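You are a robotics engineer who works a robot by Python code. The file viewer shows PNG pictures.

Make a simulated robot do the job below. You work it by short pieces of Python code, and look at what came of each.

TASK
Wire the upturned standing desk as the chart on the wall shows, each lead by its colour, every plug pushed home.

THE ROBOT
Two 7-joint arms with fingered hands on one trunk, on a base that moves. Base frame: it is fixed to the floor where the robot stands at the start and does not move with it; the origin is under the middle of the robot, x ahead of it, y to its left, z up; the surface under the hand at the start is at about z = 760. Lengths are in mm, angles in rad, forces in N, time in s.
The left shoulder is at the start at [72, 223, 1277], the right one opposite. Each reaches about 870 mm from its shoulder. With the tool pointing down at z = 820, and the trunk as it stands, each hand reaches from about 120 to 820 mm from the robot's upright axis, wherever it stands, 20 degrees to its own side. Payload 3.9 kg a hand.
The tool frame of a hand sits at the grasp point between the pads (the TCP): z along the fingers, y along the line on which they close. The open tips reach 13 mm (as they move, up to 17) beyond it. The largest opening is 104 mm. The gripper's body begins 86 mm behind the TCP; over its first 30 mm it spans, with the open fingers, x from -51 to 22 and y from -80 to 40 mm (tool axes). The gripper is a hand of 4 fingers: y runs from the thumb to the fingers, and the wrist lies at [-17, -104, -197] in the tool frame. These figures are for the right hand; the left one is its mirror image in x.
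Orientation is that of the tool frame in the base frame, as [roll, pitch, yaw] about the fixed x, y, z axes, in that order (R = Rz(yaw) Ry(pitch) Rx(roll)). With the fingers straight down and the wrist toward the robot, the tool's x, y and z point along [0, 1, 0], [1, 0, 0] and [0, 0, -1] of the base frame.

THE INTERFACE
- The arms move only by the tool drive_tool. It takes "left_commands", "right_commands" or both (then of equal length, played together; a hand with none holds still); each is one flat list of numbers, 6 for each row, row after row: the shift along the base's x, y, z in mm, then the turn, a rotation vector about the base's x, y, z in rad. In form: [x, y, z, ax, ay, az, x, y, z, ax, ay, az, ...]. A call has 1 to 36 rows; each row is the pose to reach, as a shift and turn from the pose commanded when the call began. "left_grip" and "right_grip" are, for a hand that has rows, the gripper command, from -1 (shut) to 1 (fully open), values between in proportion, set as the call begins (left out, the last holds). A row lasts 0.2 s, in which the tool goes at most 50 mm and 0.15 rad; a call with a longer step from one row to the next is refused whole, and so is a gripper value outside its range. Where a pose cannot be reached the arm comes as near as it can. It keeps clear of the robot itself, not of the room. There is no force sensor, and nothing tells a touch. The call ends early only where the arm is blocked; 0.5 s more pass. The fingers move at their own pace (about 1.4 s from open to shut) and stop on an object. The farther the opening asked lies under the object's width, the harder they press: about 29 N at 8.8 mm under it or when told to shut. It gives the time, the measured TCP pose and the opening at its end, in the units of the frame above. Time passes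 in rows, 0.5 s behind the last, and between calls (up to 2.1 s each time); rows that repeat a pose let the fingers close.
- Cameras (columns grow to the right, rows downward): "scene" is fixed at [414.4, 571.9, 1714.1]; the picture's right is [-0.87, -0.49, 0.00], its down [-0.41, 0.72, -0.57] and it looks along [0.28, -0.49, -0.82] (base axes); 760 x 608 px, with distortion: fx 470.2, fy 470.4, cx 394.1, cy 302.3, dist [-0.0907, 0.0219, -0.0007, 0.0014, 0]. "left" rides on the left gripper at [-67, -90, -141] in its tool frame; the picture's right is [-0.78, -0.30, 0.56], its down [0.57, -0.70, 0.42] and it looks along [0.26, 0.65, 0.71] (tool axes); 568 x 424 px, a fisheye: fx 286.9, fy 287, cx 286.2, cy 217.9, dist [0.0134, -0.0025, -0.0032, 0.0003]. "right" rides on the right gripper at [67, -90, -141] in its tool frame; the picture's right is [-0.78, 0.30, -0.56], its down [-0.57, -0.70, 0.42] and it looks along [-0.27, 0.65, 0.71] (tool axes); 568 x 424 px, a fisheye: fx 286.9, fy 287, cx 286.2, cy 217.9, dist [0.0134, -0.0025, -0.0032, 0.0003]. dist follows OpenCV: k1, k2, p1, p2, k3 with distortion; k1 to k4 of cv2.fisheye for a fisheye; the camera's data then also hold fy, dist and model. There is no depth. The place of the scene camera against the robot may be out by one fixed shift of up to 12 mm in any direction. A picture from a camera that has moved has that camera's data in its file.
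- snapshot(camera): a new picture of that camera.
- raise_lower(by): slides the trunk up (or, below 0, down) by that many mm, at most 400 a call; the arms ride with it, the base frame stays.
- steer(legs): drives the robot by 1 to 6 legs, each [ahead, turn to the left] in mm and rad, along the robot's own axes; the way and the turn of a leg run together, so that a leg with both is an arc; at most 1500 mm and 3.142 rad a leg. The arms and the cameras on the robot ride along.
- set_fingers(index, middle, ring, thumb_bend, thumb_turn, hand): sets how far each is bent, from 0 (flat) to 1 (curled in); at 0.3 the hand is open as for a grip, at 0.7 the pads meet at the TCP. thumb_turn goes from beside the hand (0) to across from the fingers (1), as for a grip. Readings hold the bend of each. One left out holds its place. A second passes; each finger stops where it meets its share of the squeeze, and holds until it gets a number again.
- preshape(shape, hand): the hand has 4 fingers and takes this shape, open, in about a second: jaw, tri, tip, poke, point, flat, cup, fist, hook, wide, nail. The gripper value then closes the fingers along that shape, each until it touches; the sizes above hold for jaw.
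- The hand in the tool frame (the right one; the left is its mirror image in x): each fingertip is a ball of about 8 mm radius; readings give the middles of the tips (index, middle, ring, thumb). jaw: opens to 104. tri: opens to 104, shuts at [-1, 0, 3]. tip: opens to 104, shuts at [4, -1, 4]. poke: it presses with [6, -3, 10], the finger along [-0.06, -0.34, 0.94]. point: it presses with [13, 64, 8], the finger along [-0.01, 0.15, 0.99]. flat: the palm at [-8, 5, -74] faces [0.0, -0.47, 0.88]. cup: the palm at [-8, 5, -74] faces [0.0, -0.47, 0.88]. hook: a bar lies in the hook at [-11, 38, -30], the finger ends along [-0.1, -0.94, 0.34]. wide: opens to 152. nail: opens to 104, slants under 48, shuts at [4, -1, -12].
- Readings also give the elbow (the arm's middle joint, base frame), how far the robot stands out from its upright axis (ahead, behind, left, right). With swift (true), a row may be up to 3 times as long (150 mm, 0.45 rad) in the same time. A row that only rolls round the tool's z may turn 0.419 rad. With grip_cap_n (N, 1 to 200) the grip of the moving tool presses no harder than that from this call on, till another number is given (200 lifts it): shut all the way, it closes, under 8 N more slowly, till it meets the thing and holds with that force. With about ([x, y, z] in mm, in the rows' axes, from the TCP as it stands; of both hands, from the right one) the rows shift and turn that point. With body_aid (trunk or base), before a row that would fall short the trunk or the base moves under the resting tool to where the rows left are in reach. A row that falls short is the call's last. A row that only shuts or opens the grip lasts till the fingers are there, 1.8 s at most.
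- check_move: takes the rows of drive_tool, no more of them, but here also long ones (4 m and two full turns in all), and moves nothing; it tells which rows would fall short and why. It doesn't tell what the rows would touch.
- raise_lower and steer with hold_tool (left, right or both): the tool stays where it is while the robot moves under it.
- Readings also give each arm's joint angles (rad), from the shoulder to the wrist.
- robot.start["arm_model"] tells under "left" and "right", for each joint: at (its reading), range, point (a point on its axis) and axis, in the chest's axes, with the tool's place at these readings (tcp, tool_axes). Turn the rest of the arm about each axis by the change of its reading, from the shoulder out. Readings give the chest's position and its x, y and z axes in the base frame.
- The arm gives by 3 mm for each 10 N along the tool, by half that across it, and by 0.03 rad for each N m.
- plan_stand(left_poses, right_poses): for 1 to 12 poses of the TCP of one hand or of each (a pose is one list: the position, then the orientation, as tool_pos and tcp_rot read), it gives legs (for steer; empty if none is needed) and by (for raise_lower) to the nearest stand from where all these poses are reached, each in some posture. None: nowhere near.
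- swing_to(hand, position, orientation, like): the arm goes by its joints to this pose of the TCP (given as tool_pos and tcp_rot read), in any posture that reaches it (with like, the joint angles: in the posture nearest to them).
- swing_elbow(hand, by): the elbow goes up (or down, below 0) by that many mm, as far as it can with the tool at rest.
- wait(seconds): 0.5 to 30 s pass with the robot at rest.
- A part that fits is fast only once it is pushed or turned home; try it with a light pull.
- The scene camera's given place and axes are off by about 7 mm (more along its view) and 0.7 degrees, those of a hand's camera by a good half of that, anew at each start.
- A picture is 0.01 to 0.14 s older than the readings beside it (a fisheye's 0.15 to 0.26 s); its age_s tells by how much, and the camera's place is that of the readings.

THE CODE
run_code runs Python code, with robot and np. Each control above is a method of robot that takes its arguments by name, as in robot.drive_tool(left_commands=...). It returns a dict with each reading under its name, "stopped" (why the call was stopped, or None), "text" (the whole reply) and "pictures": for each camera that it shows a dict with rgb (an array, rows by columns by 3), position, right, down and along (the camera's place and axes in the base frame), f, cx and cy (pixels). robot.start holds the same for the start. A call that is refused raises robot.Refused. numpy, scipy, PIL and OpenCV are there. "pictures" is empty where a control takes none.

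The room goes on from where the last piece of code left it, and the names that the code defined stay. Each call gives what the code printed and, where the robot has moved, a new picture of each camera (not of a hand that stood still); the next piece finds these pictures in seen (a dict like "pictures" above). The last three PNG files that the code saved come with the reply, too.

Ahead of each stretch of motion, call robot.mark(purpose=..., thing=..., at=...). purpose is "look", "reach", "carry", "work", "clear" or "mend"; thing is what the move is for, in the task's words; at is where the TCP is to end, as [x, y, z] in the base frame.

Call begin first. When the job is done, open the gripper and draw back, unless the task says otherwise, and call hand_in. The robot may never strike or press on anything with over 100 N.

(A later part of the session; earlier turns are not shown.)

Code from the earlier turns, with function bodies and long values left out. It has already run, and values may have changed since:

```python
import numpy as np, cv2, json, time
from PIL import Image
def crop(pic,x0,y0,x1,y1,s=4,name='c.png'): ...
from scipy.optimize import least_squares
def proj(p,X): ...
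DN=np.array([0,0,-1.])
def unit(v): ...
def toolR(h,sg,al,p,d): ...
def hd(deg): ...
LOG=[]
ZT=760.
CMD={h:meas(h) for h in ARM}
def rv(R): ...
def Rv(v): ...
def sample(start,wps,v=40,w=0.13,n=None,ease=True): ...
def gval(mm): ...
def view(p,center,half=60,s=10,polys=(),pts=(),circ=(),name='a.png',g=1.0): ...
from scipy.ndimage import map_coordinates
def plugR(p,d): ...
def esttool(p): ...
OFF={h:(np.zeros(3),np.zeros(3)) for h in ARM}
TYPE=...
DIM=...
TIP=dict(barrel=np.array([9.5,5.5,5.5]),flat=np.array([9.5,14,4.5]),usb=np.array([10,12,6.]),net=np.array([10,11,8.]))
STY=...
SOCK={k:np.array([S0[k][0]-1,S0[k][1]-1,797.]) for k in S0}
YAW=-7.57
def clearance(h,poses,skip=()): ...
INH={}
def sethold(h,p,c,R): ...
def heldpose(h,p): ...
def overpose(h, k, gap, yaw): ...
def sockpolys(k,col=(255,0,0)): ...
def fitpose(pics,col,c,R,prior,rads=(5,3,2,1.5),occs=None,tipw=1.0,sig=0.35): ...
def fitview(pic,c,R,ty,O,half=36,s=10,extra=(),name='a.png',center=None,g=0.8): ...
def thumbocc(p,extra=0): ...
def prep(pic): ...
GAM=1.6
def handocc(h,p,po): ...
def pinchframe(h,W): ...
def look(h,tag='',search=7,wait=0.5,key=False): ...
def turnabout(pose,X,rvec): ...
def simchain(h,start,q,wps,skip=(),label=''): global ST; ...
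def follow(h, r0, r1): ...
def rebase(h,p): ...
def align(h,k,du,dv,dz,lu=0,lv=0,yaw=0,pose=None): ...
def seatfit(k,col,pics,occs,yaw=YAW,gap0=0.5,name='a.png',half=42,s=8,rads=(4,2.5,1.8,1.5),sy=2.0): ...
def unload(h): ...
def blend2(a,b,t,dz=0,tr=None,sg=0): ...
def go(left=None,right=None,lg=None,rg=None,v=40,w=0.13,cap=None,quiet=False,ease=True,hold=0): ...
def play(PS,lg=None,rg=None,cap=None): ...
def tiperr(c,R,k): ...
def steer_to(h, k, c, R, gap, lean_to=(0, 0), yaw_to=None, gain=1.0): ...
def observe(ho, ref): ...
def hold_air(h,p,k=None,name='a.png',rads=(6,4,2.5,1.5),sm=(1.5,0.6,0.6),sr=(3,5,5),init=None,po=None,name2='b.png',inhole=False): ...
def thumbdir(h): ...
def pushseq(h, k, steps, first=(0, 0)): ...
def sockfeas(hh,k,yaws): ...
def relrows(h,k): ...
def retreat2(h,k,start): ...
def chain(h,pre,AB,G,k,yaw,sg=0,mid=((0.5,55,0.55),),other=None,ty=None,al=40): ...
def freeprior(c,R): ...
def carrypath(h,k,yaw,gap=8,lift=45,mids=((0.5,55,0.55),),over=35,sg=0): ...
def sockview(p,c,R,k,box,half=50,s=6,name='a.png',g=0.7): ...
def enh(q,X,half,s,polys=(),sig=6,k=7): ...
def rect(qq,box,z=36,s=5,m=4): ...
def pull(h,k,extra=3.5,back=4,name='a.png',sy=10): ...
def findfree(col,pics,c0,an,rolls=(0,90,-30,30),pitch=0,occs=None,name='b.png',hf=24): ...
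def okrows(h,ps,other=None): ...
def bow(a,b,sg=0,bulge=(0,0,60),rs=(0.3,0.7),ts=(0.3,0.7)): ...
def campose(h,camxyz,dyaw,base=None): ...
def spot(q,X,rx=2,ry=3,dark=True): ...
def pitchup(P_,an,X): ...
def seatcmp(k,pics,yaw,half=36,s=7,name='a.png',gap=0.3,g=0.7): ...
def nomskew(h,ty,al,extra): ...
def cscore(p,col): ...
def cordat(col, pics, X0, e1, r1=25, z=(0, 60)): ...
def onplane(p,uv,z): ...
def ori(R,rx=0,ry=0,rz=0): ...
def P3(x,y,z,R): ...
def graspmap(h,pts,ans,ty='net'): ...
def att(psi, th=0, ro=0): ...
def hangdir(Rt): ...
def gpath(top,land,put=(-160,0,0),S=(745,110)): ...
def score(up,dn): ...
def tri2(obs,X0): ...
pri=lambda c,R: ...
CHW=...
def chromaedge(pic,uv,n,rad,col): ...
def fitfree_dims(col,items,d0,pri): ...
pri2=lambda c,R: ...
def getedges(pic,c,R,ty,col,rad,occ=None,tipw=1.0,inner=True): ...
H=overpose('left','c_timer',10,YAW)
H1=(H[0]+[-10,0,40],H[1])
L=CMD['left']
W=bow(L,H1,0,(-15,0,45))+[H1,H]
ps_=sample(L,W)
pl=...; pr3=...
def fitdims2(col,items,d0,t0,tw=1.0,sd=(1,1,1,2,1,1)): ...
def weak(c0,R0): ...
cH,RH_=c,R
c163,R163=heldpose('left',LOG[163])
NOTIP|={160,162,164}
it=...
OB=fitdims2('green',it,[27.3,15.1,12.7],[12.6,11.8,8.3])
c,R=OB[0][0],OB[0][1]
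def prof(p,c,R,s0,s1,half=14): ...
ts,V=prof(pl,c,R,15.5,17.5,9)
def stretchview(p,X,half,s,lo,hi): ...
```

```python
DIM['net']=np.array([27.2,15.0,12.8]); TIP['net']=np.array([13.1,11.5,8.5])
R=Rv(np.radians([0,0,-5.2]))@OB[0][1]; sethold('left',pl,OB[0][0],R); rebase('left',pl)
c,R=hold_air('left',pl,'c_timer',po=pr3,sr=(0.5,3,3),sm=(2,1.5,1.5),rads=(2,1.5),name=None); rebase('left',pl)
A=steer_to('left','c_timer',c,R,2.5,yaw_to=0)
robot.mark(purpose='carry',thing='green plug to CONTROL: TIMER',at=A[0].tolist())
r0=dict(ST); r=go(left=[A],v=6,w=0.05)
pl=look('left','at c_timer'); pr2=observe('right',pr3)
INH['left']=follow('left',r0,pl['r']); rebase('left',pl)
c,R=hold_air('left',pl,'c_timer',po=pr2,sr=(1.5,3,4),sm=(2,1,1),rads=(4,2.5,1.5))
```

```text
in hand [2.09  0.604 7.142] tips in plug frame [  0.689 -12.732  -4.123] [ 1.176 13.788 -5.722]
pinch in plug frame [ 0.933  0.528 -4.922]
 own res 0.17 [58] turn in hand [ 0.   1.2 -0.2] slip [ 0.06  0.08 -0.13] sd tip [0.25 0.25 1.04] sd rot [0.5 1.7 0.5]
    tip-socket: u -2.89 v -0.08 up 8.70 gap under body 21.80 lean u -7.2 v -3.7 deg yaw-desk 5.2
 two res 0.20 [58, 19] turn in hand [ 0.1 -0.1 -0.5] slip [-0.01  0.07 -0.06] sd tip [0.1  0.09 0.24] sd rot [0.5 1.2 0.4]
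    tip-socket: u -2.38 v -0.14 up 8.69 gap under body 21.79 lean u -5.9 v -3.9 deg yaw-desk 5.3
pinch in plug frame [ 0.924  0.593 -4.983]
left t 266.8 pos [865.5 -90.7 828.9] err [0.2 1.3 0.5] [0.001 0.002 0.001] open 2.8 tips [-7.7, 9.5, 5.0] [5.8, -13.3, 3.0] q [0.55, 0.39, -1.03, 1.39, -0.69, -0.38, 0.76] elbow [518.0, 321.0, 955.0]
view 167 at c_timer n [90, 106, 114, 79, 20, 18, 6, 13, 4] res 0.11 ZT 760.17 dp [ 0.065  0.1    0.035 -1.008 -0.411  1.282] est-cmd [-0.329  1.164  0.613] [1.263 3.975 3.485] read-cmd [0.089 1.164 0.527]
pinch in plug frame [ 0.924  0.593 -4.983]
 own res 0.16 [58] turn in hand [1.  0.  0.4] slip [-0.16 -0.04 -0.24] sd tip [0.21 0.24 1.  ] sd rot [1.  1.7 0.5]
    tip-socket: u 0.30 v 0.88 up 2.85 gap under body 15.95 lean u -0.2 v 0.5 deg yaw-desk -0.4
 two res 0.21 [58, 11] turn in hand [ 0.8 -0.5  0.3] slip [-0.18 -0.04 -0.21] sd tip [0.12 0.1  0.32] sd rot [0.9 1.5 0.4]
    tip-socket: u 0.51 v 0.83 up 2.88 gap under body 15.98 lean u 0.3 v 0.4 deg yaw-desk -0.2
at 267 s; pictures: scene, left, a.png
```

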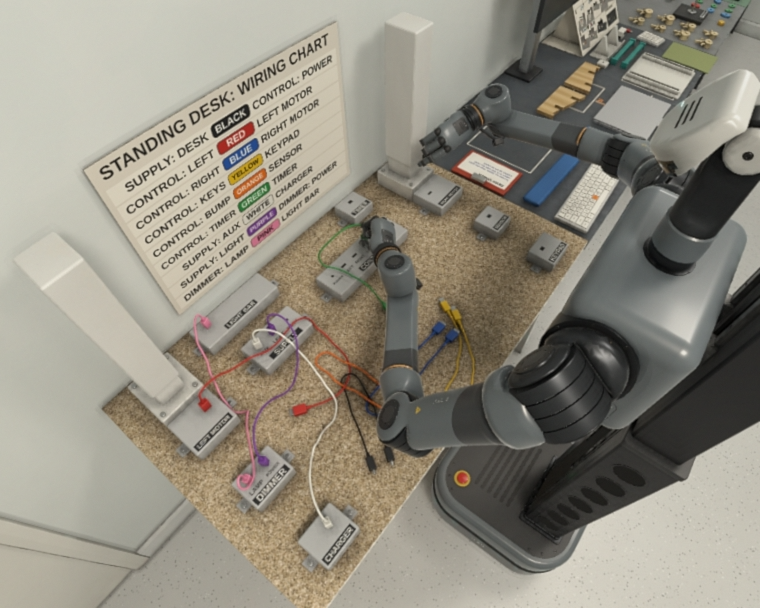

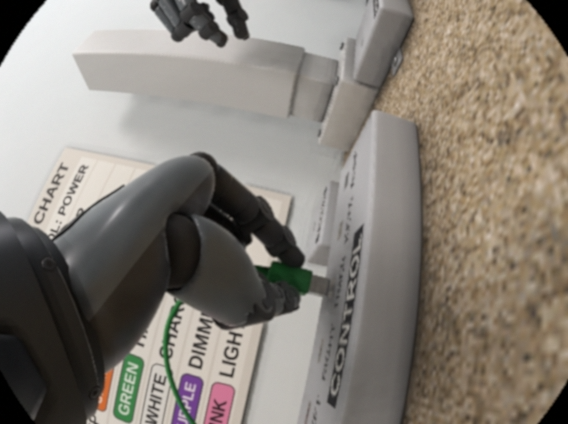

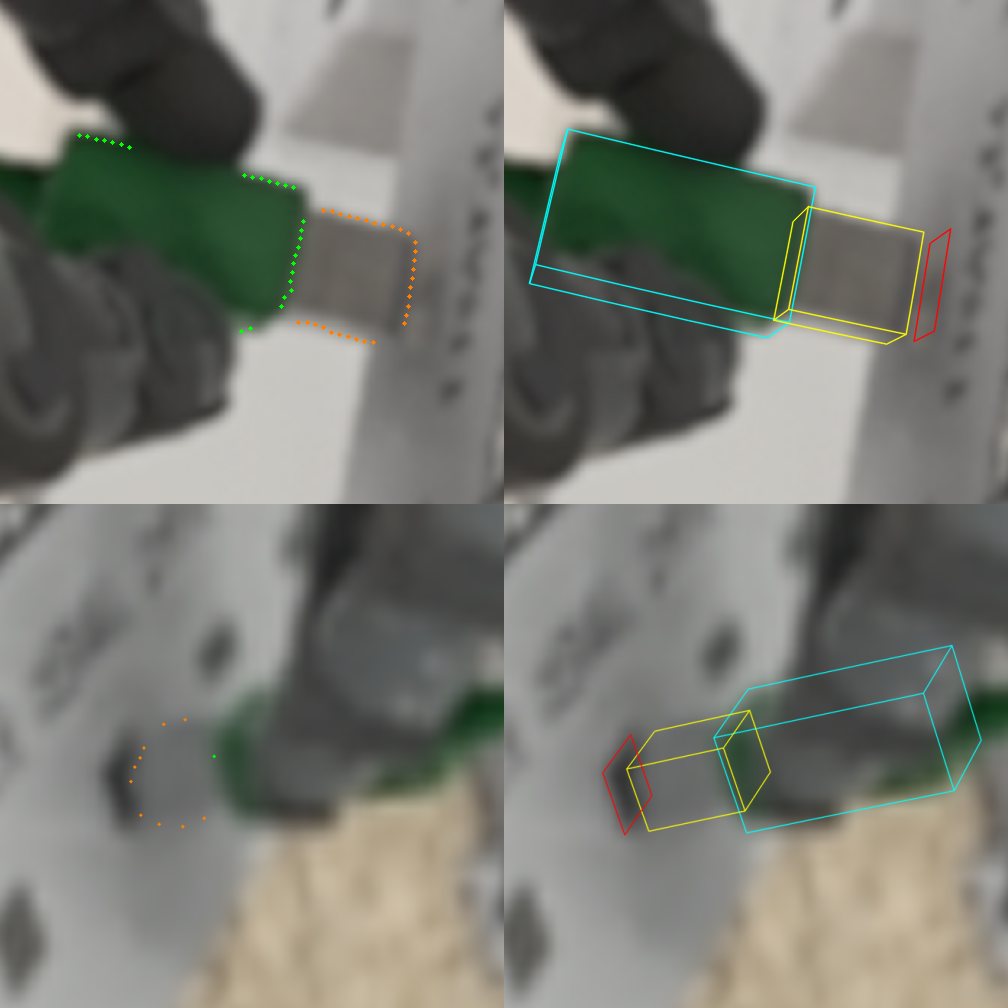

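```python
rebase('left',pl)
A=steer_to('left','c_timer',c,R,1.2); sv=CMD['left']; CMD['left']=A
seq=pushseq('left','c_timer',[(2.7,0),(3,1,.1),(2.5,1.5,.2)]); fin=pushseq('left','c_timer',[(19,6,0.5)]); CMD['left']=sv
clearance('left',[A]+seq+fin)
robot.mark(purpose='work',thing='green plug into CONTROL: TIMER',at=seq[-1][0].tolist())
r0=dict(ST); r=play({'left':[A,A]+seq})
pl=look('left','in c_timer'); pr2=observe('right',pr3)
INH['left']=follow('left',r0,pl['r']); rebase('left',pl)
c,R=hold_air('left',pl,'c_timer',po=pr2,sr=(3,4,6),sm=(2,1,1),rads=(4,2.5,1.5))
```

```text
pinch in plug frame [ 0.74   0.556 -5.191]
 clear: [('thumbIP', (-2.6, 'control', 4)), ('idxDIP', (19.6, 'control', 4)), ('wrist5', (19.8, 'desk', 4)), ('thumbbase', (20.0, 'control', 4)), ('cam', (35.7, 'desk', 4))]
 ik: maxerr 0.0 0.000 minmargin 0.63 qend [ 0.368  0.229 -0.776  1.268 -1.031 -0.133  0.885] elbow [471. 292. 922.]
left t 268.7 pos [865.1 -91.9 821.6] err [ 0.  -0.8  3.1] [-0.002 -0.004  0.002] open 3.1 tips [-7.7, 9.5, 5.0] [7.3, -11.4, 1.9] q [0.47, 0.33, -0.94, 1.34, -0.82, -0.28, 0.81] elbow [500.0, 312.0, 942.0]
view 169 in c_timer n [94, 107, 117, 82, 18, 18, 5, 12, 4] res 0.10 ZT 760.18 dp [-0.267  1.06   0.013  0.794  0.69   0.331] est-cmd [-1.529 -1.013  1.763] [-3.713 -0.564 -0.323] read-cmd [-1.09  -1.618  2.075]
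pinch in plug frame [ 0.74   0.556 -5.191]
 own res 0.28 [44] turn in hand [ 1.3  0.2 -3.1] slip [-0.23  0.48 -0.42] sd tip [0.33 0.32 1.93] sd rot [1.5 3.8 0.8]
    tip-socket: u 0.04 v 0.06 up -3.76 gap under body 9.34 lean u -0.5 v 4.8 deg yaw-desk -5.4
 two res 0.24 [41, 2] turn in hand [ 0.7 -1.8 -3.5] slip [-0.28  0.44 -0.12] sd tip [0.24 0.14 0.62] sd rot [1.2 1.7 0.5]
    tip-socket: u 0.69 v -0.09 up -3.62 gap under body 9.48 lean u 1.5 v 4.2 deg yaw-desk -5.0
at 269 s; pictures: scene, left, a.png
```

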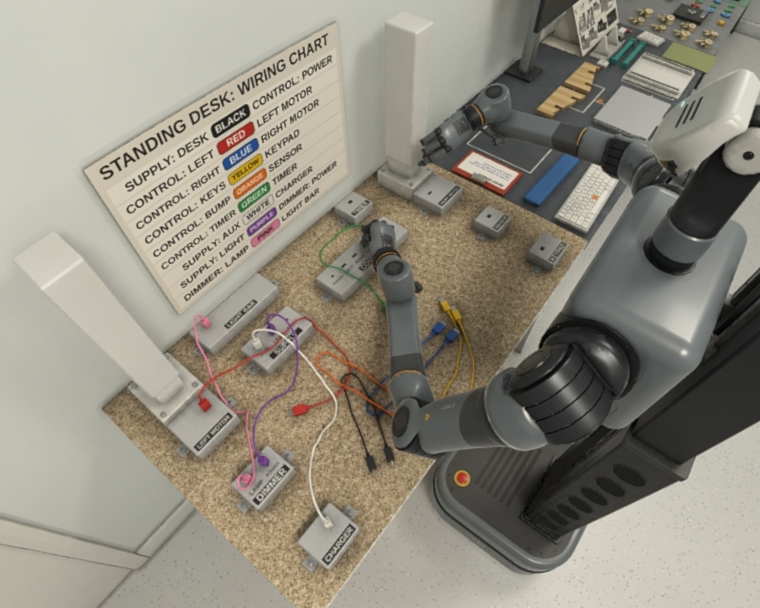

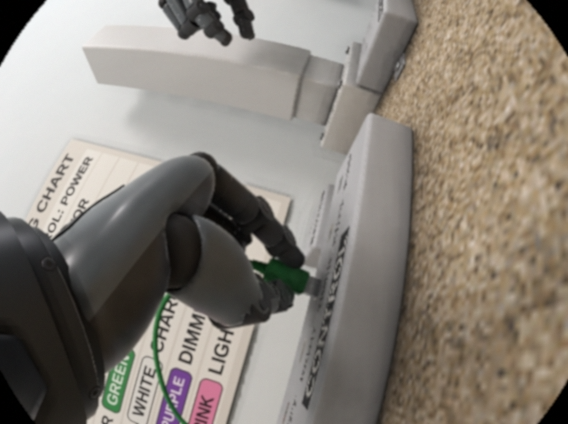

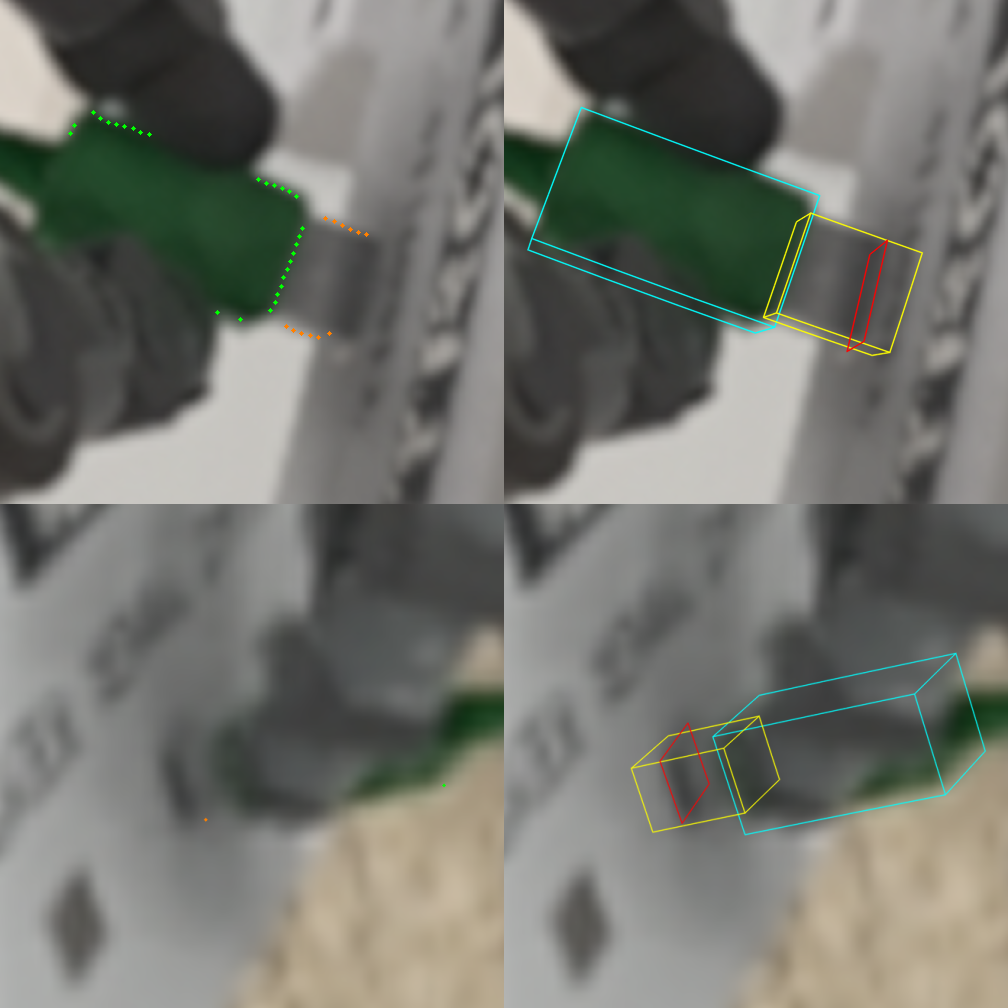

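```python
t,Rt=esttool(pl); T=t+np.array(pl['r']['left_fingertips'])@Rt.T; print(((T[[0,3]]-c)@R).round(1))
R0=plugR(R[:,0],hd(YAW))
ts,V=prof(pl,c,R0,15.0,16.5,9); print([(float(a),int(v.mean())) for a,v in zip(ts,V)])
ts,V=prof(pl,c,R0,10.5,12,11); print([(float(a),int(v@CHW['green'])) for a,v in zip(ts,V)])
p=LOG[167]; ch,Rh=np.array([0,0,0.]),None
Image.fromarray(np.hstack([stretchview(pl,c+R[:,0]*14,24,14,40,150),view(pl,c+R[:,0]*2,42,8,name=None,g=0.55,circ=[(T[0],7,(255,0,255)),(T[3],8.5,(255,0,255))])[0]])).save('a.png')
clearance('left',[CMD['left']]); print(ST['left_bend'])
```

```text
[[  1.1 -12.2  -4.1]
 [ -0.2  14.1  -6.5]]
view angle in section 13.0
[(-9.0, 181), (-8.5, 182), (-8.0, 180), (-7.5, 174), (-7.0, 158), (-6.5, 130), (-6.0, 99), (-5.5, 77), (-5.0, 69), (-4.5, 67), (-4.0, 66), (-3.5, 65), (-3.0, 64), (-2.5, 63), (-2.0, 61), (-1.5, 61), (-1.0, 62), (-0.5, 62), (0.0, 62), (0.5, 63), (1.0, 63), (1.5, 62), (2.0, 62), (2.5, 62), (3.0, 62), (3.5, 64), (4.0, 68), (4.5, 77), (5.0, 92), (5.5, 111), (6.0, 134), (6.5, 156), (7.0, 174), (7.5, 183), (8.0, 185), (8.5, 184), (9.0, 183)]
view angle in section 13.0
[(-11.0, 0), (-10.5, 1), (-10.0, 1), (-9.5, 2), (-9.0, 5), (-8.5, 8), (-8.0, 12), (-7.5, 16), (-7.0, 20), (-6.5, 22), (-6.0, 23), (-5.5, 24), (-5.0, 24), (-4.5, 24), (-4.0, 25), (-3.5, 24), (-3.0, 23), (-2.5, 23), (-2.0, 23), (-1.5, 23), (-1.0, 23), (-0.5, 23), (0.0, 23), (0.5, 23), (1.0, 23), (1.5, 23), (2.0, 22), (2.5, 23), (3.0, 23), (3.5, 23), (4.0, 22), (4.5, 22), (5.0, 20), (5.5, 18), (6.0, 16), (6.5, 13), (7.0, 11), (7.5, 8), (8.0, 6), (8.5, 4), (9.0, 2), (9.5, 1), (10.0, 1), (10.5, 0), (11.0, 1)]
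 clear: [('thumbIP', (10.1, 'control', 0)), ('idxDIP', (28.9, 'control', 0)), ('thumbbase', (31.1, 'control', 0)), ('wrist5', (37.9, 'desk', 0)), ('idxPIP', (47.3, 'control', 0))]
 ik: maxerr 0.0 0.000 minmargin 0.73 qend [ 0.47   0.33  -0.937  1.333 -0.822 -0.276  0.814] elbow [499. 310. 941.]
[0.67, 1.0, 1.0, 0.68, 1.0]
at 269 s; pictures: a.png
```

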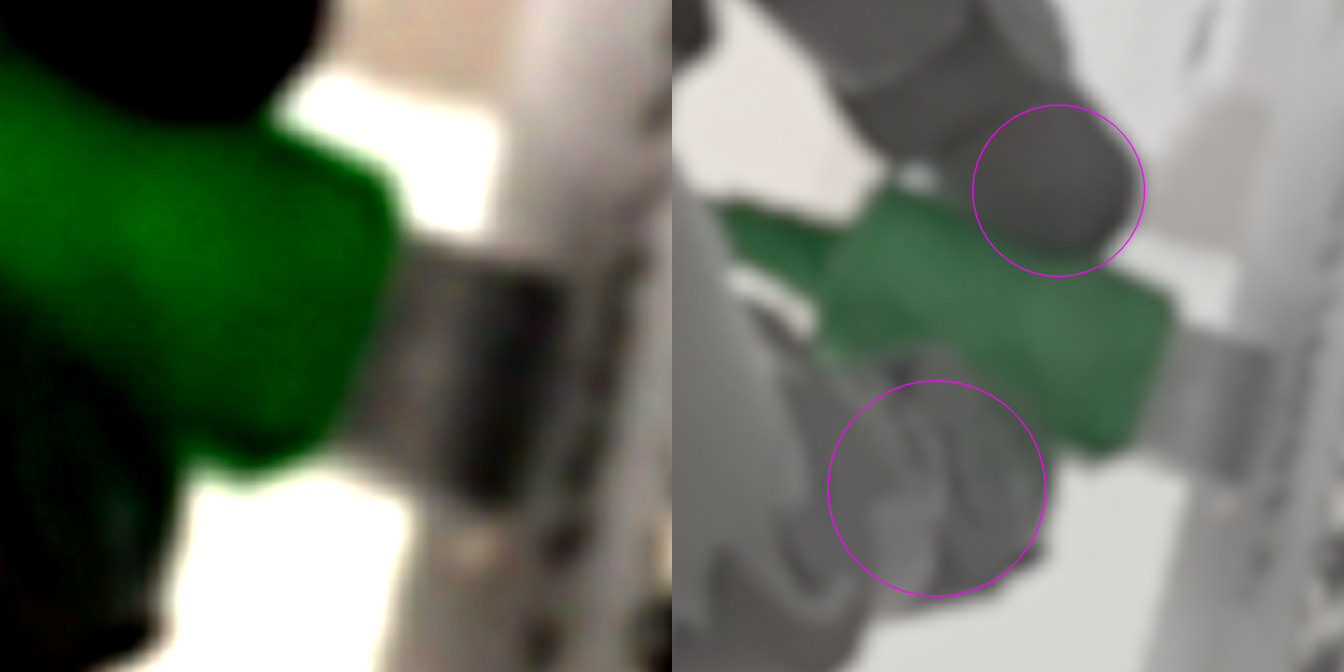

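```python
rebase('left',pl)
A=align('left','c_timer',0.5,0.3,-1.0,lu=0,lv=-3.0,yaw=3.0); sv=CMD['left']; CMD['left']=A
seq=pushseq('left','c_timer',[(2.5,1.5,.1),(2.5,1,.1)]); CMD['left']=sv
r0=dict(ST); r=play({'left':[A]+seq})
def inlook2(h,k,r0,po=None,sr=(3,4,6),tag='in'):
    p=look(h,tag+' '+k); q=observe(po['cam'],po) if po is not None else None
    INH[h]=follow(h,r0,p['r']); rebase(h,p)
    c,R=hold_air(h,p,k,po=q,sr=sr,sm=(2.5,1.2,1.2),rads=(5,3,2,1.5),inhole=True); t,Rt=esttool(p); T=t+np.array(p['r'][h+'_fingertips'])@Rt.T
    print('    tips in plug frame',((T[[0,3]]-c)@R).round(1).tolist()); rebase(h,p); return p,c,R
pl,c,R=inlook2('left','c_timer',r0,pr3)
```

```text
pinch in plug frame [ 0.456  0.995 -5.311]
BAD None
left t 270.3 pos [864.3 -92.1 817.6] err [-1.6 -3.2  5.1] [-0.006 -0.006 -0.008] open 2.1 tips [-7.7, 9.5, 5.0] [9.7, -7.2, 1.2] q [0.32, 0.16, -0.71, 1.27, -1.1, -0.13, 0.9] elbow [454.0, 277.0, 915.0]
view 171 in c_timer n [96, 112, 118, 86, 17, 17, 4, 8] res 0.10 ZT 760.19 dp [-0.409  1.282 -0.651 -1.308 -0.549 -2.72 ] est-cmd [-2.748 -2.214  4.026] [-8.215 -5.3   -6.717] read-cmd [-1.738 -2.845  4.756]
pinch in plug frame [ 0.456  0.995 -5.311]
 own res 0.25 [38] turn in hand [1.4 2.1 2.6] slip [ 1.03 -0.15  0.12] sd tip [0.28 0.15 0.54] sd rot [1.2 2.5 0.5]
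    tip-socket: u -0.02 v 0.08 up -6.06 gap under body 7.04 lean u -0.4 v 3.5 deg yaw-desk -7.3
 two res 0.25 [38, 2] turn in hand [0.5 2.4 2.4] slip [ 1.03 -0.13 -0.12] sd tip [0.2  0.15 0.46] sd rot [1.2 1.5 0.5]
    tip-socket: u 0.08 v 0.04 up -6.09 gap under body 7.01 lean u -0.7 v 3.3 deg yaw-desk -6.4
    tips in plug frame [[1.5, -12.0, -4.2], [1.4, 13.7, -6.7]]
pinch in plug frame [ 1.482  0.867 -5.428]
at 271 s; pictures: scene, left, a.png
```

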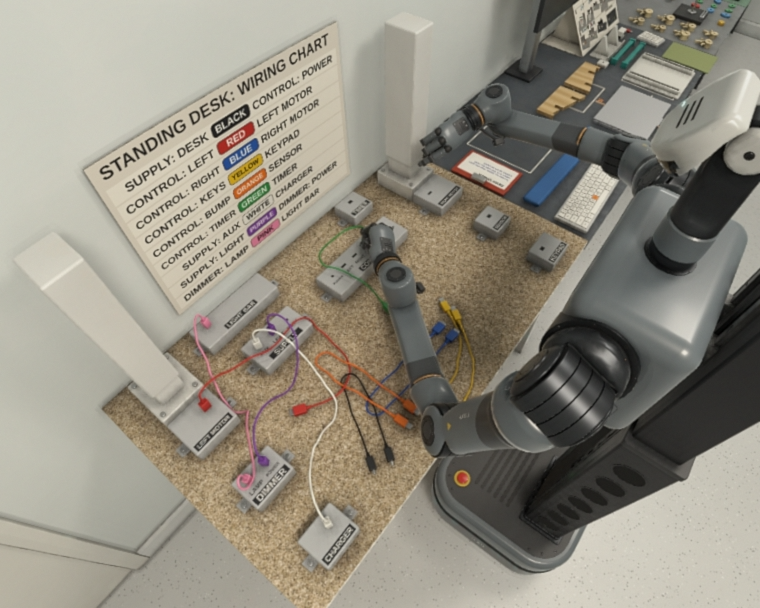

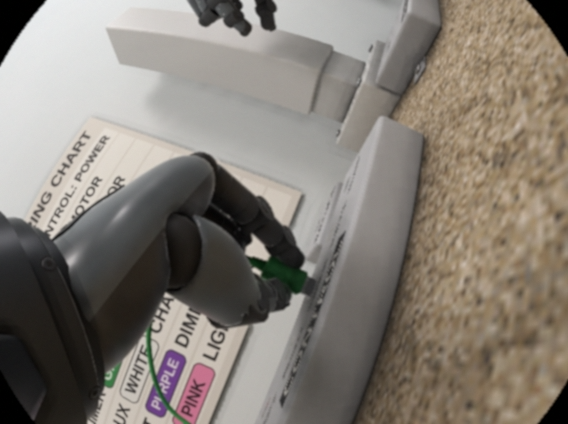

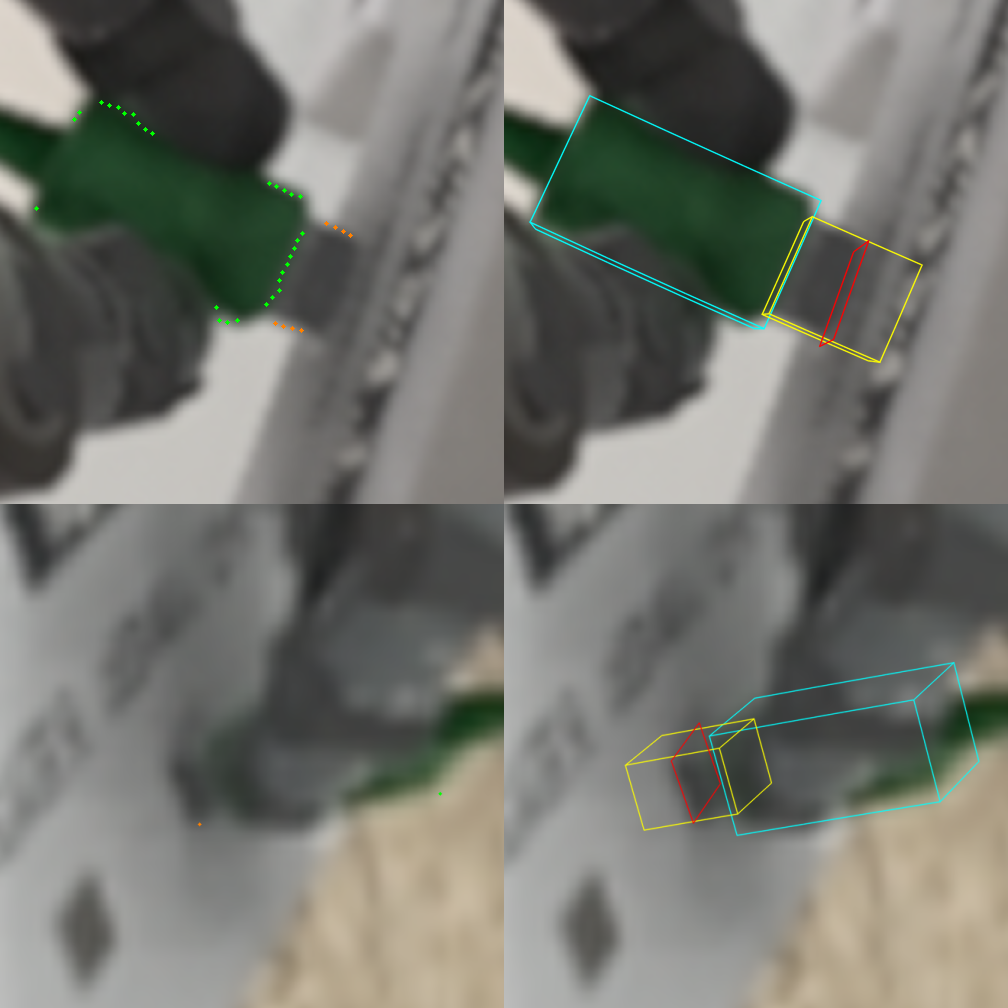

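```python
for p in LOG:
    if p['tag'].split(' ')[0] in('in','pull') and 'cmd' in p:
        h=p['cam']; r_=p['r']; t,Rt=esttool(p); e=t-p['cmd'][0]
        print(p['id'],p['tag'],r_[h+'_fingertips'][0],r_[h+'_fingertips'][3],r_[h+'_bend'],'defl',e.round(1),'z',round(t[2]-ZT-36,1),'tool z',Rt[:,2].round(2))
clearance('left',[CMD['left']]); print(tiperr(c,R,'c_timer'))
ts,V=prof(pl,c,plugR(R[:,0],hd(YAW)),15.0,16.2,9); print([(float(a),int(v.mean())) for a,v in zip(ts,V)],GAM)
```

```text
24 in d_lamp [-7.7, 10.8, 4.1] [0.6, -12.0, 1.9] [0.67, 1.0, 1.0, 0.66, 1.0] defl [-0.7 -1.   0.7] z 28.1 tool z [ 0.8   0.18 -0.58]
27 in d_lamp [-7.7, 10.8, 4.1] [1.8, -12.3, 1.7] [0.67, 1.0, 1.0, 0.66, 1.0] defl [-1.  -2.2  3.8] z 25.3 tool z [ 0.8   0.18 -0.58]
29 in d_lamp [-8.1, 11.8, 3.5] [1.2, -11.8, 1.8] [0.67, 1.0, 1.0, 0.66, 1.0] defl [-1.1 -1.7  5.1] z 20.5 tool z [ 0.83  0.13 -0.55]
31 pull d_lamp [-7.3, 11.3, 3.9] [-0.5, -13.9, 3.3] [0.67, 1.0, 1.0, 0.65, 1.0] defl [-0.1 -0.5 -0.5] z 22.5 tool z [ 0.82  0.13 -0.55]
41 in lightbar [-8.1, 11.1, 4.2] [1.9, -12.7, 1.4] [0.68, 1.0, 1.0, 0.64, 1.0] defl [-1.6 -1.4  0.9] z 26.7 tool z [ 0.85 -0.02 -0.53]
42 in lightbar [-8.1, 11.1, 4.2] [2.2, -12.3, 1.3] [0.68, 1.0, 1.0, 0.64, 1.0] defl [-1.8 -2.4  3.9] z 23.9 tool z [ 0.83 -0.06 -0.55]
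43 in lightbar [-8.1, 11.1, 4.2] [2.2, -12.3, 1.3] [0.68, 1.0, 1.0, 0.65, 1.0] defl [-1.6 -2.3  5.9] z 19.3 tool z [ 0.83 -0.08 -0.55]
44 in lightbar [-8.1, 11.1, 4.2] [1.7, -11.5, 1.4] [0.67, 1.0, 1.0, 0.65, 1.0] defl [-1.1 -2.3  7.9] z 18.8 tool z [ 0.83 -0.08 -0.55]
45 pull lightbar [-8.1, 11.1, 4.2] [0.5, -13.1, 1.8] [0.67, 1.0, 1.0, 0.64, 1.0] defl [-0.4 -0.8 -0.6] z 20.4 tool z [ 0.83 -0.08 -0.56]
58 in lmotor [-8.0, 15.0, 5.3] [-3.8, -15.2, 4.5] [0.63, 1.0, 1.0, 0.68, 0.99] defl [-1.   0.3  2.2] z 31.5 tool z [ 0.81 -0.12 -0.57]
59 in lmotor [-8.0, 15.0, 5.3] [-3.8, -15.2, 4.5] [0.63, 1.0, 1.0, 0.68, 0.99] defl [-0.7  0.4  0.1] z 31.9 tool z [ 0.81 -0.14 -0.57]
61 in lmotor [-8.0, 15.0, 5.3] [-3.8, -15.2, 4.5] [0.63, 1.0, 1.0, 0.68, 0.99] defl [-1.4 -0.2  3.5] z 29.2 tool z [ 0.82 -0.18 -0.55]
62 in lmotor [-8.5, 12.6, 4.7] [-4.6, -13.4, 3.7] [0.65, 1.0, 1.0, 0.68, 0.99] defl [-0.7 -0.   1.5] z 18.2 tool z [ 0.82 -0.18 -0.55]
71 pull lmotor [-7.9, 18.9, 3.7] [-5.9, -11.0, 1.9] [0.61, 1.0, 1.0, 0.67, 0.98] defl [-0.   1.1  0.1] z 25.0 tool z [ 0.82 -0.18 -0.55]
72 pull lmotor [-7.9, 18.9, 3.7] [-5.9, -11.0, 1.9] [0.61, 1.0, 1.0, 0.67, 0.98] defl [ 0.3  1.3 -1.9] z 25.3 tool z [ 0.82 -0.18 -0.55]
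92 in s_light [8.4, 11.0, 3.8] [-8.4, -8.8, 0.6] [0.67, 1.0, 1.0, 0.67, 1.0] defl [ 0.4  2.8 -0. ] z 22.3 tool z [ 0.8   0.02 -0.61]
95 in s_light [7.9, 11.9, 4.9] [-7.4, -8.9, 0.5] [0.67, 1.0, 1.0, 0.67, 1.0] defl [-0.1  3.3  4.3] z 19.9 tool z [ 0.77  0.11 -0.63]
96 in s_light [7.9, 11.9, 4.9] [-9.4, -5.9, -0.4] [0.66, 1.0, 1.0, 0.69, 1.0] defl [-1.3  4.   5.5] z 14.0 tool z [ 0.77  0.14 -0.62]
97 in s_light [7.7, 12.8, 3.9] [-9.7, -5.4, 0.1] [0.66, 1.0, 1.0, 0.69, 1.0] defl [-1.4  3.7  7.3] z 11.4 tool z [ 0.76  0.16 -0.63]
98 pull s_light [7.7, 11.2, 4.5] [-8.4, -7.7, 1.3] [0.66, 1.0, 1.0, 0.68, 1.0] defl [ 0.2  2.2 -1.1] z 14.1 tool z [ 0.75  0.12 -0.65]
106 in s_aux [-7.8, 9.8, 5.1] [6.6, -10.4, 2.3] [0.67, 1.0, 1.0, 0.67, 1.0] defl [-2.5 -1.9  4. ] z 22.3 tool z [ 0.64 -0.47 -0.6 ]
107 in s_aux [-8.0, 10.9, 4.9] [9.2, -8.0, 0.1] [0.66, 1.0, 1.0, 0.68, 1.0] defl [-3.1 -1.3  7. ] z 14.7 tool z [ 0.62 -0.51 -0.59]
108 in s_aux [-8.0, 10.9, 4.9] [9.2, -8.0, 0.1] [0.66, 1.0, 1.0, 0.68, 1.0] defl [-4.1 -0.3  8.1] z 13.2 tool z [ 0.62 -0.51 -0.59]
110 pull s_aux [-8.1, 10.1, 5.0] [9.5, -10.2, 2.0] [0.67, 1.0, 1.0, 0.68, 1.0] defl [-2.4 -1.  -1.2] z 15.7 tool z [ 0.64 -0.47 -0.61]
120 in charger [-6.8, 8.1, 4.3] [6.5, -8.7, 2.2] [0.69, 1.0, 1.0, 0.69, 1.0] defl [-0.7 -1.   2.7] z 23.2 tool z [ 0.69 -0.48 -0.55]
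121 in charger [-7.8, 8.7, 4.9] [7.6, -5.6, 0.6] [0.68, 1.0, 1.0, 0.69, 1.0] defl [-2.  -1.3  5.6] z 13.5 tool z [ 0.67 -0.51 -0.54]
122 in charger [-8.2, 9.3, 4.0] [7.6, -5.6, 0.6] [0.68, 1.0, 1.0, 0.69, 1.0] defl [-2.5 -0.6  7.8] z 13.1 tool z [ 0.67 -0.51 -0.54]
123 pull charger [-6.8, 7.8, 3.7] [4.9, -9.2, 2.1] [0.7, 1.0, 1.0, 0.69, 1.0] defl [ 0.2 -0.1  0.5] z 17.1 tool z [ 0.69 -0.47 -0.55]
136 in d_power [-6.7, 7.7, 3.4] [7.2, -9.8, 1.0] [0.7, 1.0, 1.0, 0.67, 1.0] defl [-0.6 -1.   3.8] z 22.5 tool z [ 0.71  0.34 -0.62]
138 in d_power [-6.7, 7.7, 3.4] [9.3, -6.3, 0.1] [0.7, 1.0, 1.0, 0.69, 1.0] defl [-1.1 -3.1  7.3] z 14.1 tool z [ 0.65  0.3  -0.7 ]
140 in d_power [-6.7, 7.7, 3.4] [9.3, -6.3, 0.1] [0.7, 1.0, 1.0, 0.69, 1.0] defl [-1.5 -3.5  8.8] z 13.3 tool z [ 0.65  0.3  -0.7 ]
141 pull d_power [-7.5, 6.0, 3.0] [9.8, -8.1, 1.5] [0.71, 1.0, 1.0, 0.69, 1.0] defl [ 0.3 -0.9 -1.6] z 16.2 tool z [ 0.62  0.33 -0.71]
169 in c_timer [-7.7, 9.5, 5.0] [9.5, -10.2, 1.1] [0.67, 1.0, 1.0, 0.68, 1.0] defl [-1.5 -1.1  1.8] z 24.1 tool z [ 0.74 -0.16 -0.65]
171 in c_timer [-7.7, 9.5, 5.0] [10.5, -8.6, 1.8] [0.67, 1.0, 1.0, 0.68, 1.0] defl [-2.7 -2.2  4. ] z 20.4 tool z [ 0.74 -0.19 -0.64]
 clear: [('thumbIP', (1.4, 'control', 0)), ('wrist5', (21.2, 'desk', 0)), ('thumbbase', (23.9, 'control', 0)), ('idxDIP', (25.4, 'control', 0)), ('cam', (39.6, 'desk', 0))]
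 ik: maxerr 0.0 0.000 minmargin 0.57 qend [ 0.334  0.172 -0.719  1.26  -1.096 -0.147  0.906] elbow [458. 280. 918.]
(array([ 0.078,  0.036, -6.094]), array([-0.725,  3.297]), np.float64(-6.3725576658410255))
view angle in section 10.6
[(-9.0, 175), (-8.5, 175), (-8.0, 175), (-7.5, 172), (-7.0, 161), (-6.5, 137), (-6.0, 105), (-5.5, 77), (-5.0, 61), (-4.5, 58), (-4.0, 58), (-3.5, 58), (-3.0, 56), (-2.5, 53), (-2.0, 52), (-1.5, 52), (-1.0, 52), (-0.5, 52), (0.0, 52), (0.5, 52), (1.0, 51), (1.5, 51), (2.0, 51), (2.5, 51), (3.0, 53), (3.5, 55), (4.0, 56), (4.5, 61), (5.0, 76), (5.5, 102), (6.0, 132), (6.5, 158), (7.0, 176), (7.5, 184), (8.0, 184), (8.5, 184), (9.0, 183)] 1.6
at 271 s; pictures: none, as the robot has not moved
```

```python
def thumbgap(p):
    h=p['cam']; t,Rt=esttool(p); s=np.array([1 if h=='right' else -1,1,1]); return round((t+Rt@(np.array([0,-35,-25])*s))[2]-12-ZT-36,1)
print([(i,thumbgap(LOG[i])) for i in (97,108,122,140,171)])
def pinchpt(h,pose=None):
    pose=pose or CMD[h]; T=np.array(ST[h+'_fingertips']); return pose[0]+pose[1]@((T[0]+T[3])/2)
def pushpitch(h,k,steps):
    # each step: down dz, wrist up by pit (about the pinch), yaw about the socket, thumb side down by an, shifts along d and toward the thumb
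    d,w=thumbdir(h); ax=np.cross([0,0,1.],d); P_=CMD[h]; out=[]
    for dz,pit,yaw,an,sd_,sw in steps:
        X=pinchpt(h,P_); P_=turnabout(P_,X,np.radians(pit)*ax); P_=turnabout(P_,X,np.radians([0,0,yaw])); P_=turnabout(P_,X,np.radians(an)*np.cross([0,0,1.],w))
        P_=(P_[0]+d*sd_+w*sw-[0,0,dz],P_[1]); out.append(P_)
    return out
seq=pushpitch('left','c_timer',[(1.5,3,1.5,0,0,0),(1.5,3,1.5,0,0,0),(2,2,1,0,0,0)])
for s_ in seq: print(s_[0],s_[1][:,2].round(2))
r0=dict(ST); r=play({'left':seq})
pl,c,R=inlook2('left','c_timer',r0,pr3,sr=(4,10,6)); print(thumbgap(pl))
```

```text
[(97, np.float64(-3.8)), (108, np.float64(-2.6)), (122, np.float64(-5.7)), (140, np.float64(-1.5)), (171, np.float64(5.0))]
[866.002 -88.961 811.222] [ 0.71 -0.16 -0.69]
[866.078 -89.067 809.895] [ 0.68 -0.13 -0.72]
[866.135 -89.137 808.008] [ 0.65 -0.11 -0.75]
BAD None
left t 271.8 pos [863.4 -92.3 813.5] err [-2.7 -3.2  5.5] [-0.012 -0.006 -0.008] open 1.8 tips [-7.7, 9.5, 5.0] [10.3, -7.8, 0.8] q [0.51, 0.32, -0.99, 1.36, -0.63, -0.43, 0.84] elbow [506.0, 308.0, 943.0]
view 173 in c_timer n [102, 128, 94, 120, 16, 15, 4] res 0.08 ZT 760.18 dp [0.238 0.249 0.715 0.543 1.386 0.055] est-cmd [-2.193 -2.902  6.436] [-12.038  -4.399  -8.283] read-cmd [-2.835 -3.163  5.392]
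pinch in plug frame [ 1.482  0.867 -5.428]
 own res 0.14 [32] turn in hand [ 3.3 -5.5 -1.7] slip [ 0.96 -0.67 -0.1 ] sd tip [0.21 0.16 0.53] sd rot [1.4 2.2 0.6]
    tip-socket: u -0.52 v 0.02 up -7.39 gap under body 5.71 lean u -3.7 v 3.8 deg yaw-desk -5.0
 two res 0.15 [32] turn in hand [ 3.3 -5.6 -1.7] slip [ 0.96 -0.67 -0.09] sd tip [0.26 0.16 0.54] sd rot [1.4 2.2 0.5]
    tip-socket: u -0.52 v 0.01 up -7.39 gap under body 5.71 lean u -3.6 v 3.8 deg yaw-desk -5.0
    tips in plug frame [[3.0, -12.3, -3.6], [1.9, 12.7, -7.5]]
pinch in plug frame [ 2.447  0.199 -5.518]
7.8
at 272 s; pictures: scene, left, a.png
```

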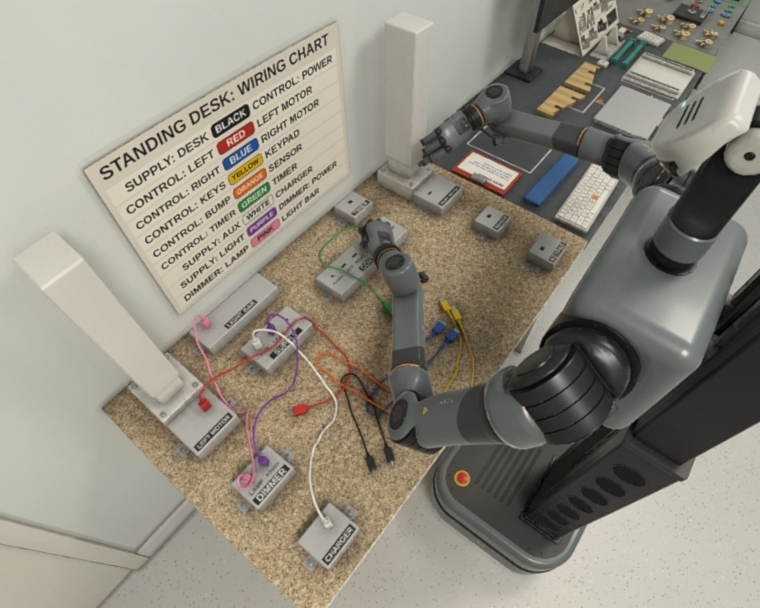

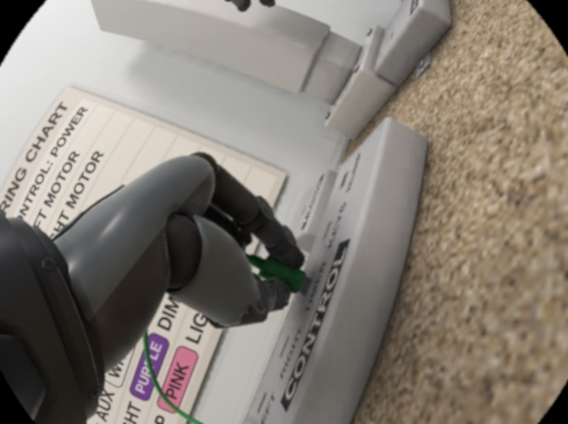

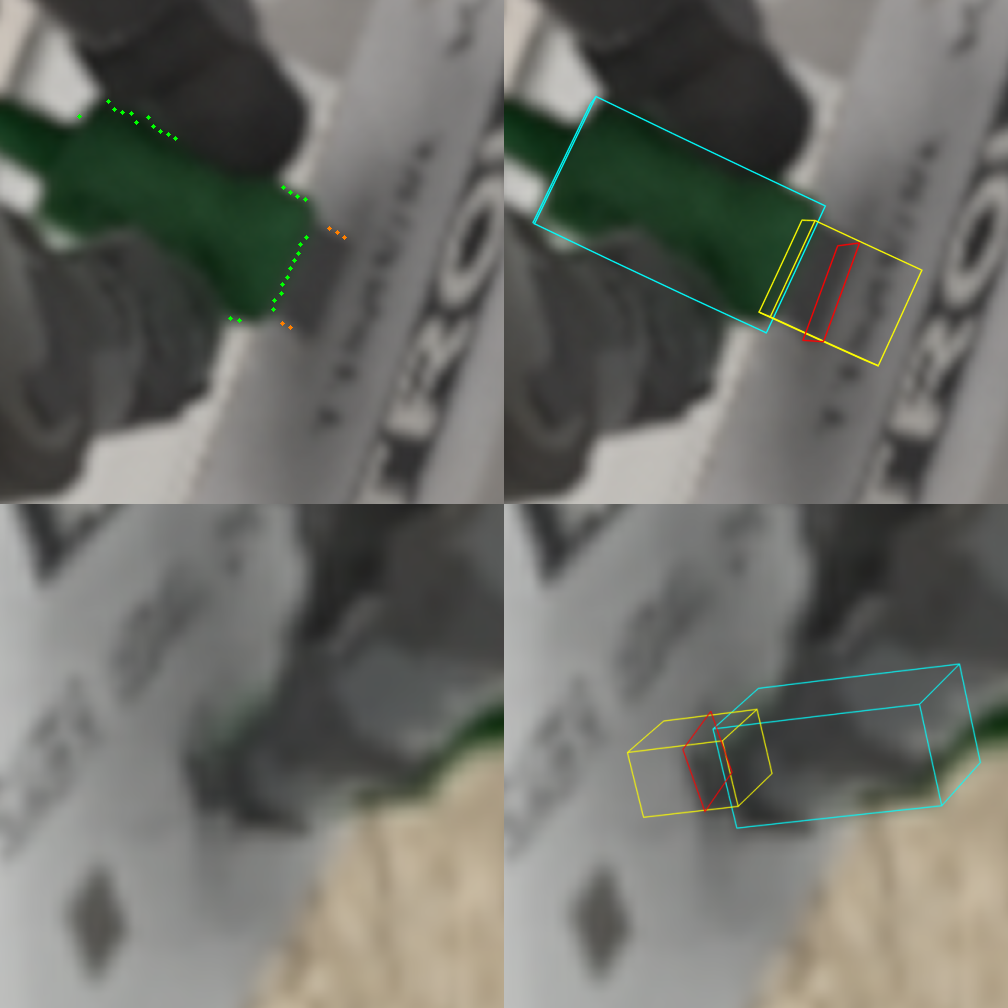

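```python
def nomhold2(h,ty,al,back=1.5,high=4.5):
    c0,Rs=pinchframe(h,DIM[ty][1]); R_=toolR(h,1,al,hd(0),DN)@Rs.T
    return (c0+R_.T@np.array([back,0,-high]),R_.T@plugR(hd(0),DN))
def socketgrip(h,k,gap,al=45,back=3,high=1.5,yaw=YAW):
    ty=STY[k]; c_,R_=nomhold2(h,ty,al,back,high); Rt=plugR(DN,hd(yaw))@R_.T; return (SOCK[k]+[0,0,gap+DIM[ty][0]/2]-Rt@c_,Rt)
G2=socketgrip('left','c_timer',5.7,al=45,back=3,high=1.5); t,Rt=esttool(pl)
print(G2[0],t,np.degrees(rv(G2[1]@Rt.T)))
un=(t+[0.3,-0.3,-0.3],Rv(-0.3*OFF['left'][1])@Rt)
clearance('left',[un,G2])
for P_ in (un,blend2(un,G2,0.5),G2):
    T=P_[0]+np.array([[-8.5,19.1,4.6],[-0.7,-20.4,4.0]])@P_[1].T; print(((T-(SOCK['c_timer']+[0,0,19.3]))@plugR(DN,hd(YAW))).round(1).tolist())
```

```text
[870.437 -92.09  823.908] [863.941 -92.039 814.444] [ 17.813  -6.549 -19.717]
 clear: [('thumbIP', (7.6, 'control', 0)), ('idxDIP', (26.8, 'control', 0)), ('thumbbase', (34.4, 'control', 0)), ('idxPIP', (43.6, 'control', 1)), ('midPIP', (49.4, 'control', 0))]
 ik: maxerr 0.0 0.000 minmargin 0.73 qend [ 0.833  0.545 -1.318  1.426 -0.202 -0.331  0.507] elbow [ 577.  336. 1022.]
[[-0.6, -21.1, 0.8], [14.5, 12.6, -15.2]]
[[-2.5, -21.7, 0.3], [7.3, 16.2, -9.0]]
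[[-4.1, -21.2, -0.2], [-0.3, 18.8, -2.4]]
at 272 s; pictures: none, as the robot has not moved
```

```python
G2c=(G2[0]-np.array([-0.4,0.6,0.5]),G2[1])
seq=[un,blend2(un,G2c,0.12),blend2(un,G2c,0.35),blend2(un,G2c,0.6),blend2(un,G2c,0.85),G2c]
robot.mark(purpose='mend',thing='regrip green plug standing in CONTROL: TIMER',at=G2[0].tolist())
r=play({'left':seq},lg=gval(25))
pl=look('left','regrip c_timer'); pr2=observe('right',pr3)
c,R=seatfit('c_timer','green',[pl],[thumbocc(pl)],gap0=5.7,sy=3,name='a.png')
t,Rt=esttool(pl); T=t+np.array(pl['r']['left_fingertips'])@Rt.T; print(((T[[0,3]]-c)@R).round(1).tolist()); crop(pr2,130,130,230,230,9,'b.png')
```

```text
left t 274.1 pos [871.9 -92.  824.7] err [1.1 0.7 1.3] [ 0.    -0.    -0.001] open 26.2 tips [-9.5, 20.0, 3.4] [-1.0, -21.9, 3.3] q [0.86, 0.56, -1.35, 1.43, -0.24, -0.33, 0.58] elbow [586.0, 337.0, 1028.0]
view 175 regrip c_timer n [115, 123, 88, 30, 86, 28] res 0.10 ZT 760.19 dp [-0.342  0.512  0.086  0.335  0.31  -0.3  ] est-cmd [-0.026  1.568  1.092] [ 0.533  0.43  -0.145] read-cmd [1.163 0.79  1.292]
c_timer gap under body 5.57 sd 0.10 lean u -0.0 v 6.3 res 0.16 [102]
[[-7.3, -18.5, 0.9], [1.6, 22.7, -6.2]]
at 275 s; pictures: scene, left, a.png, b.png
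```

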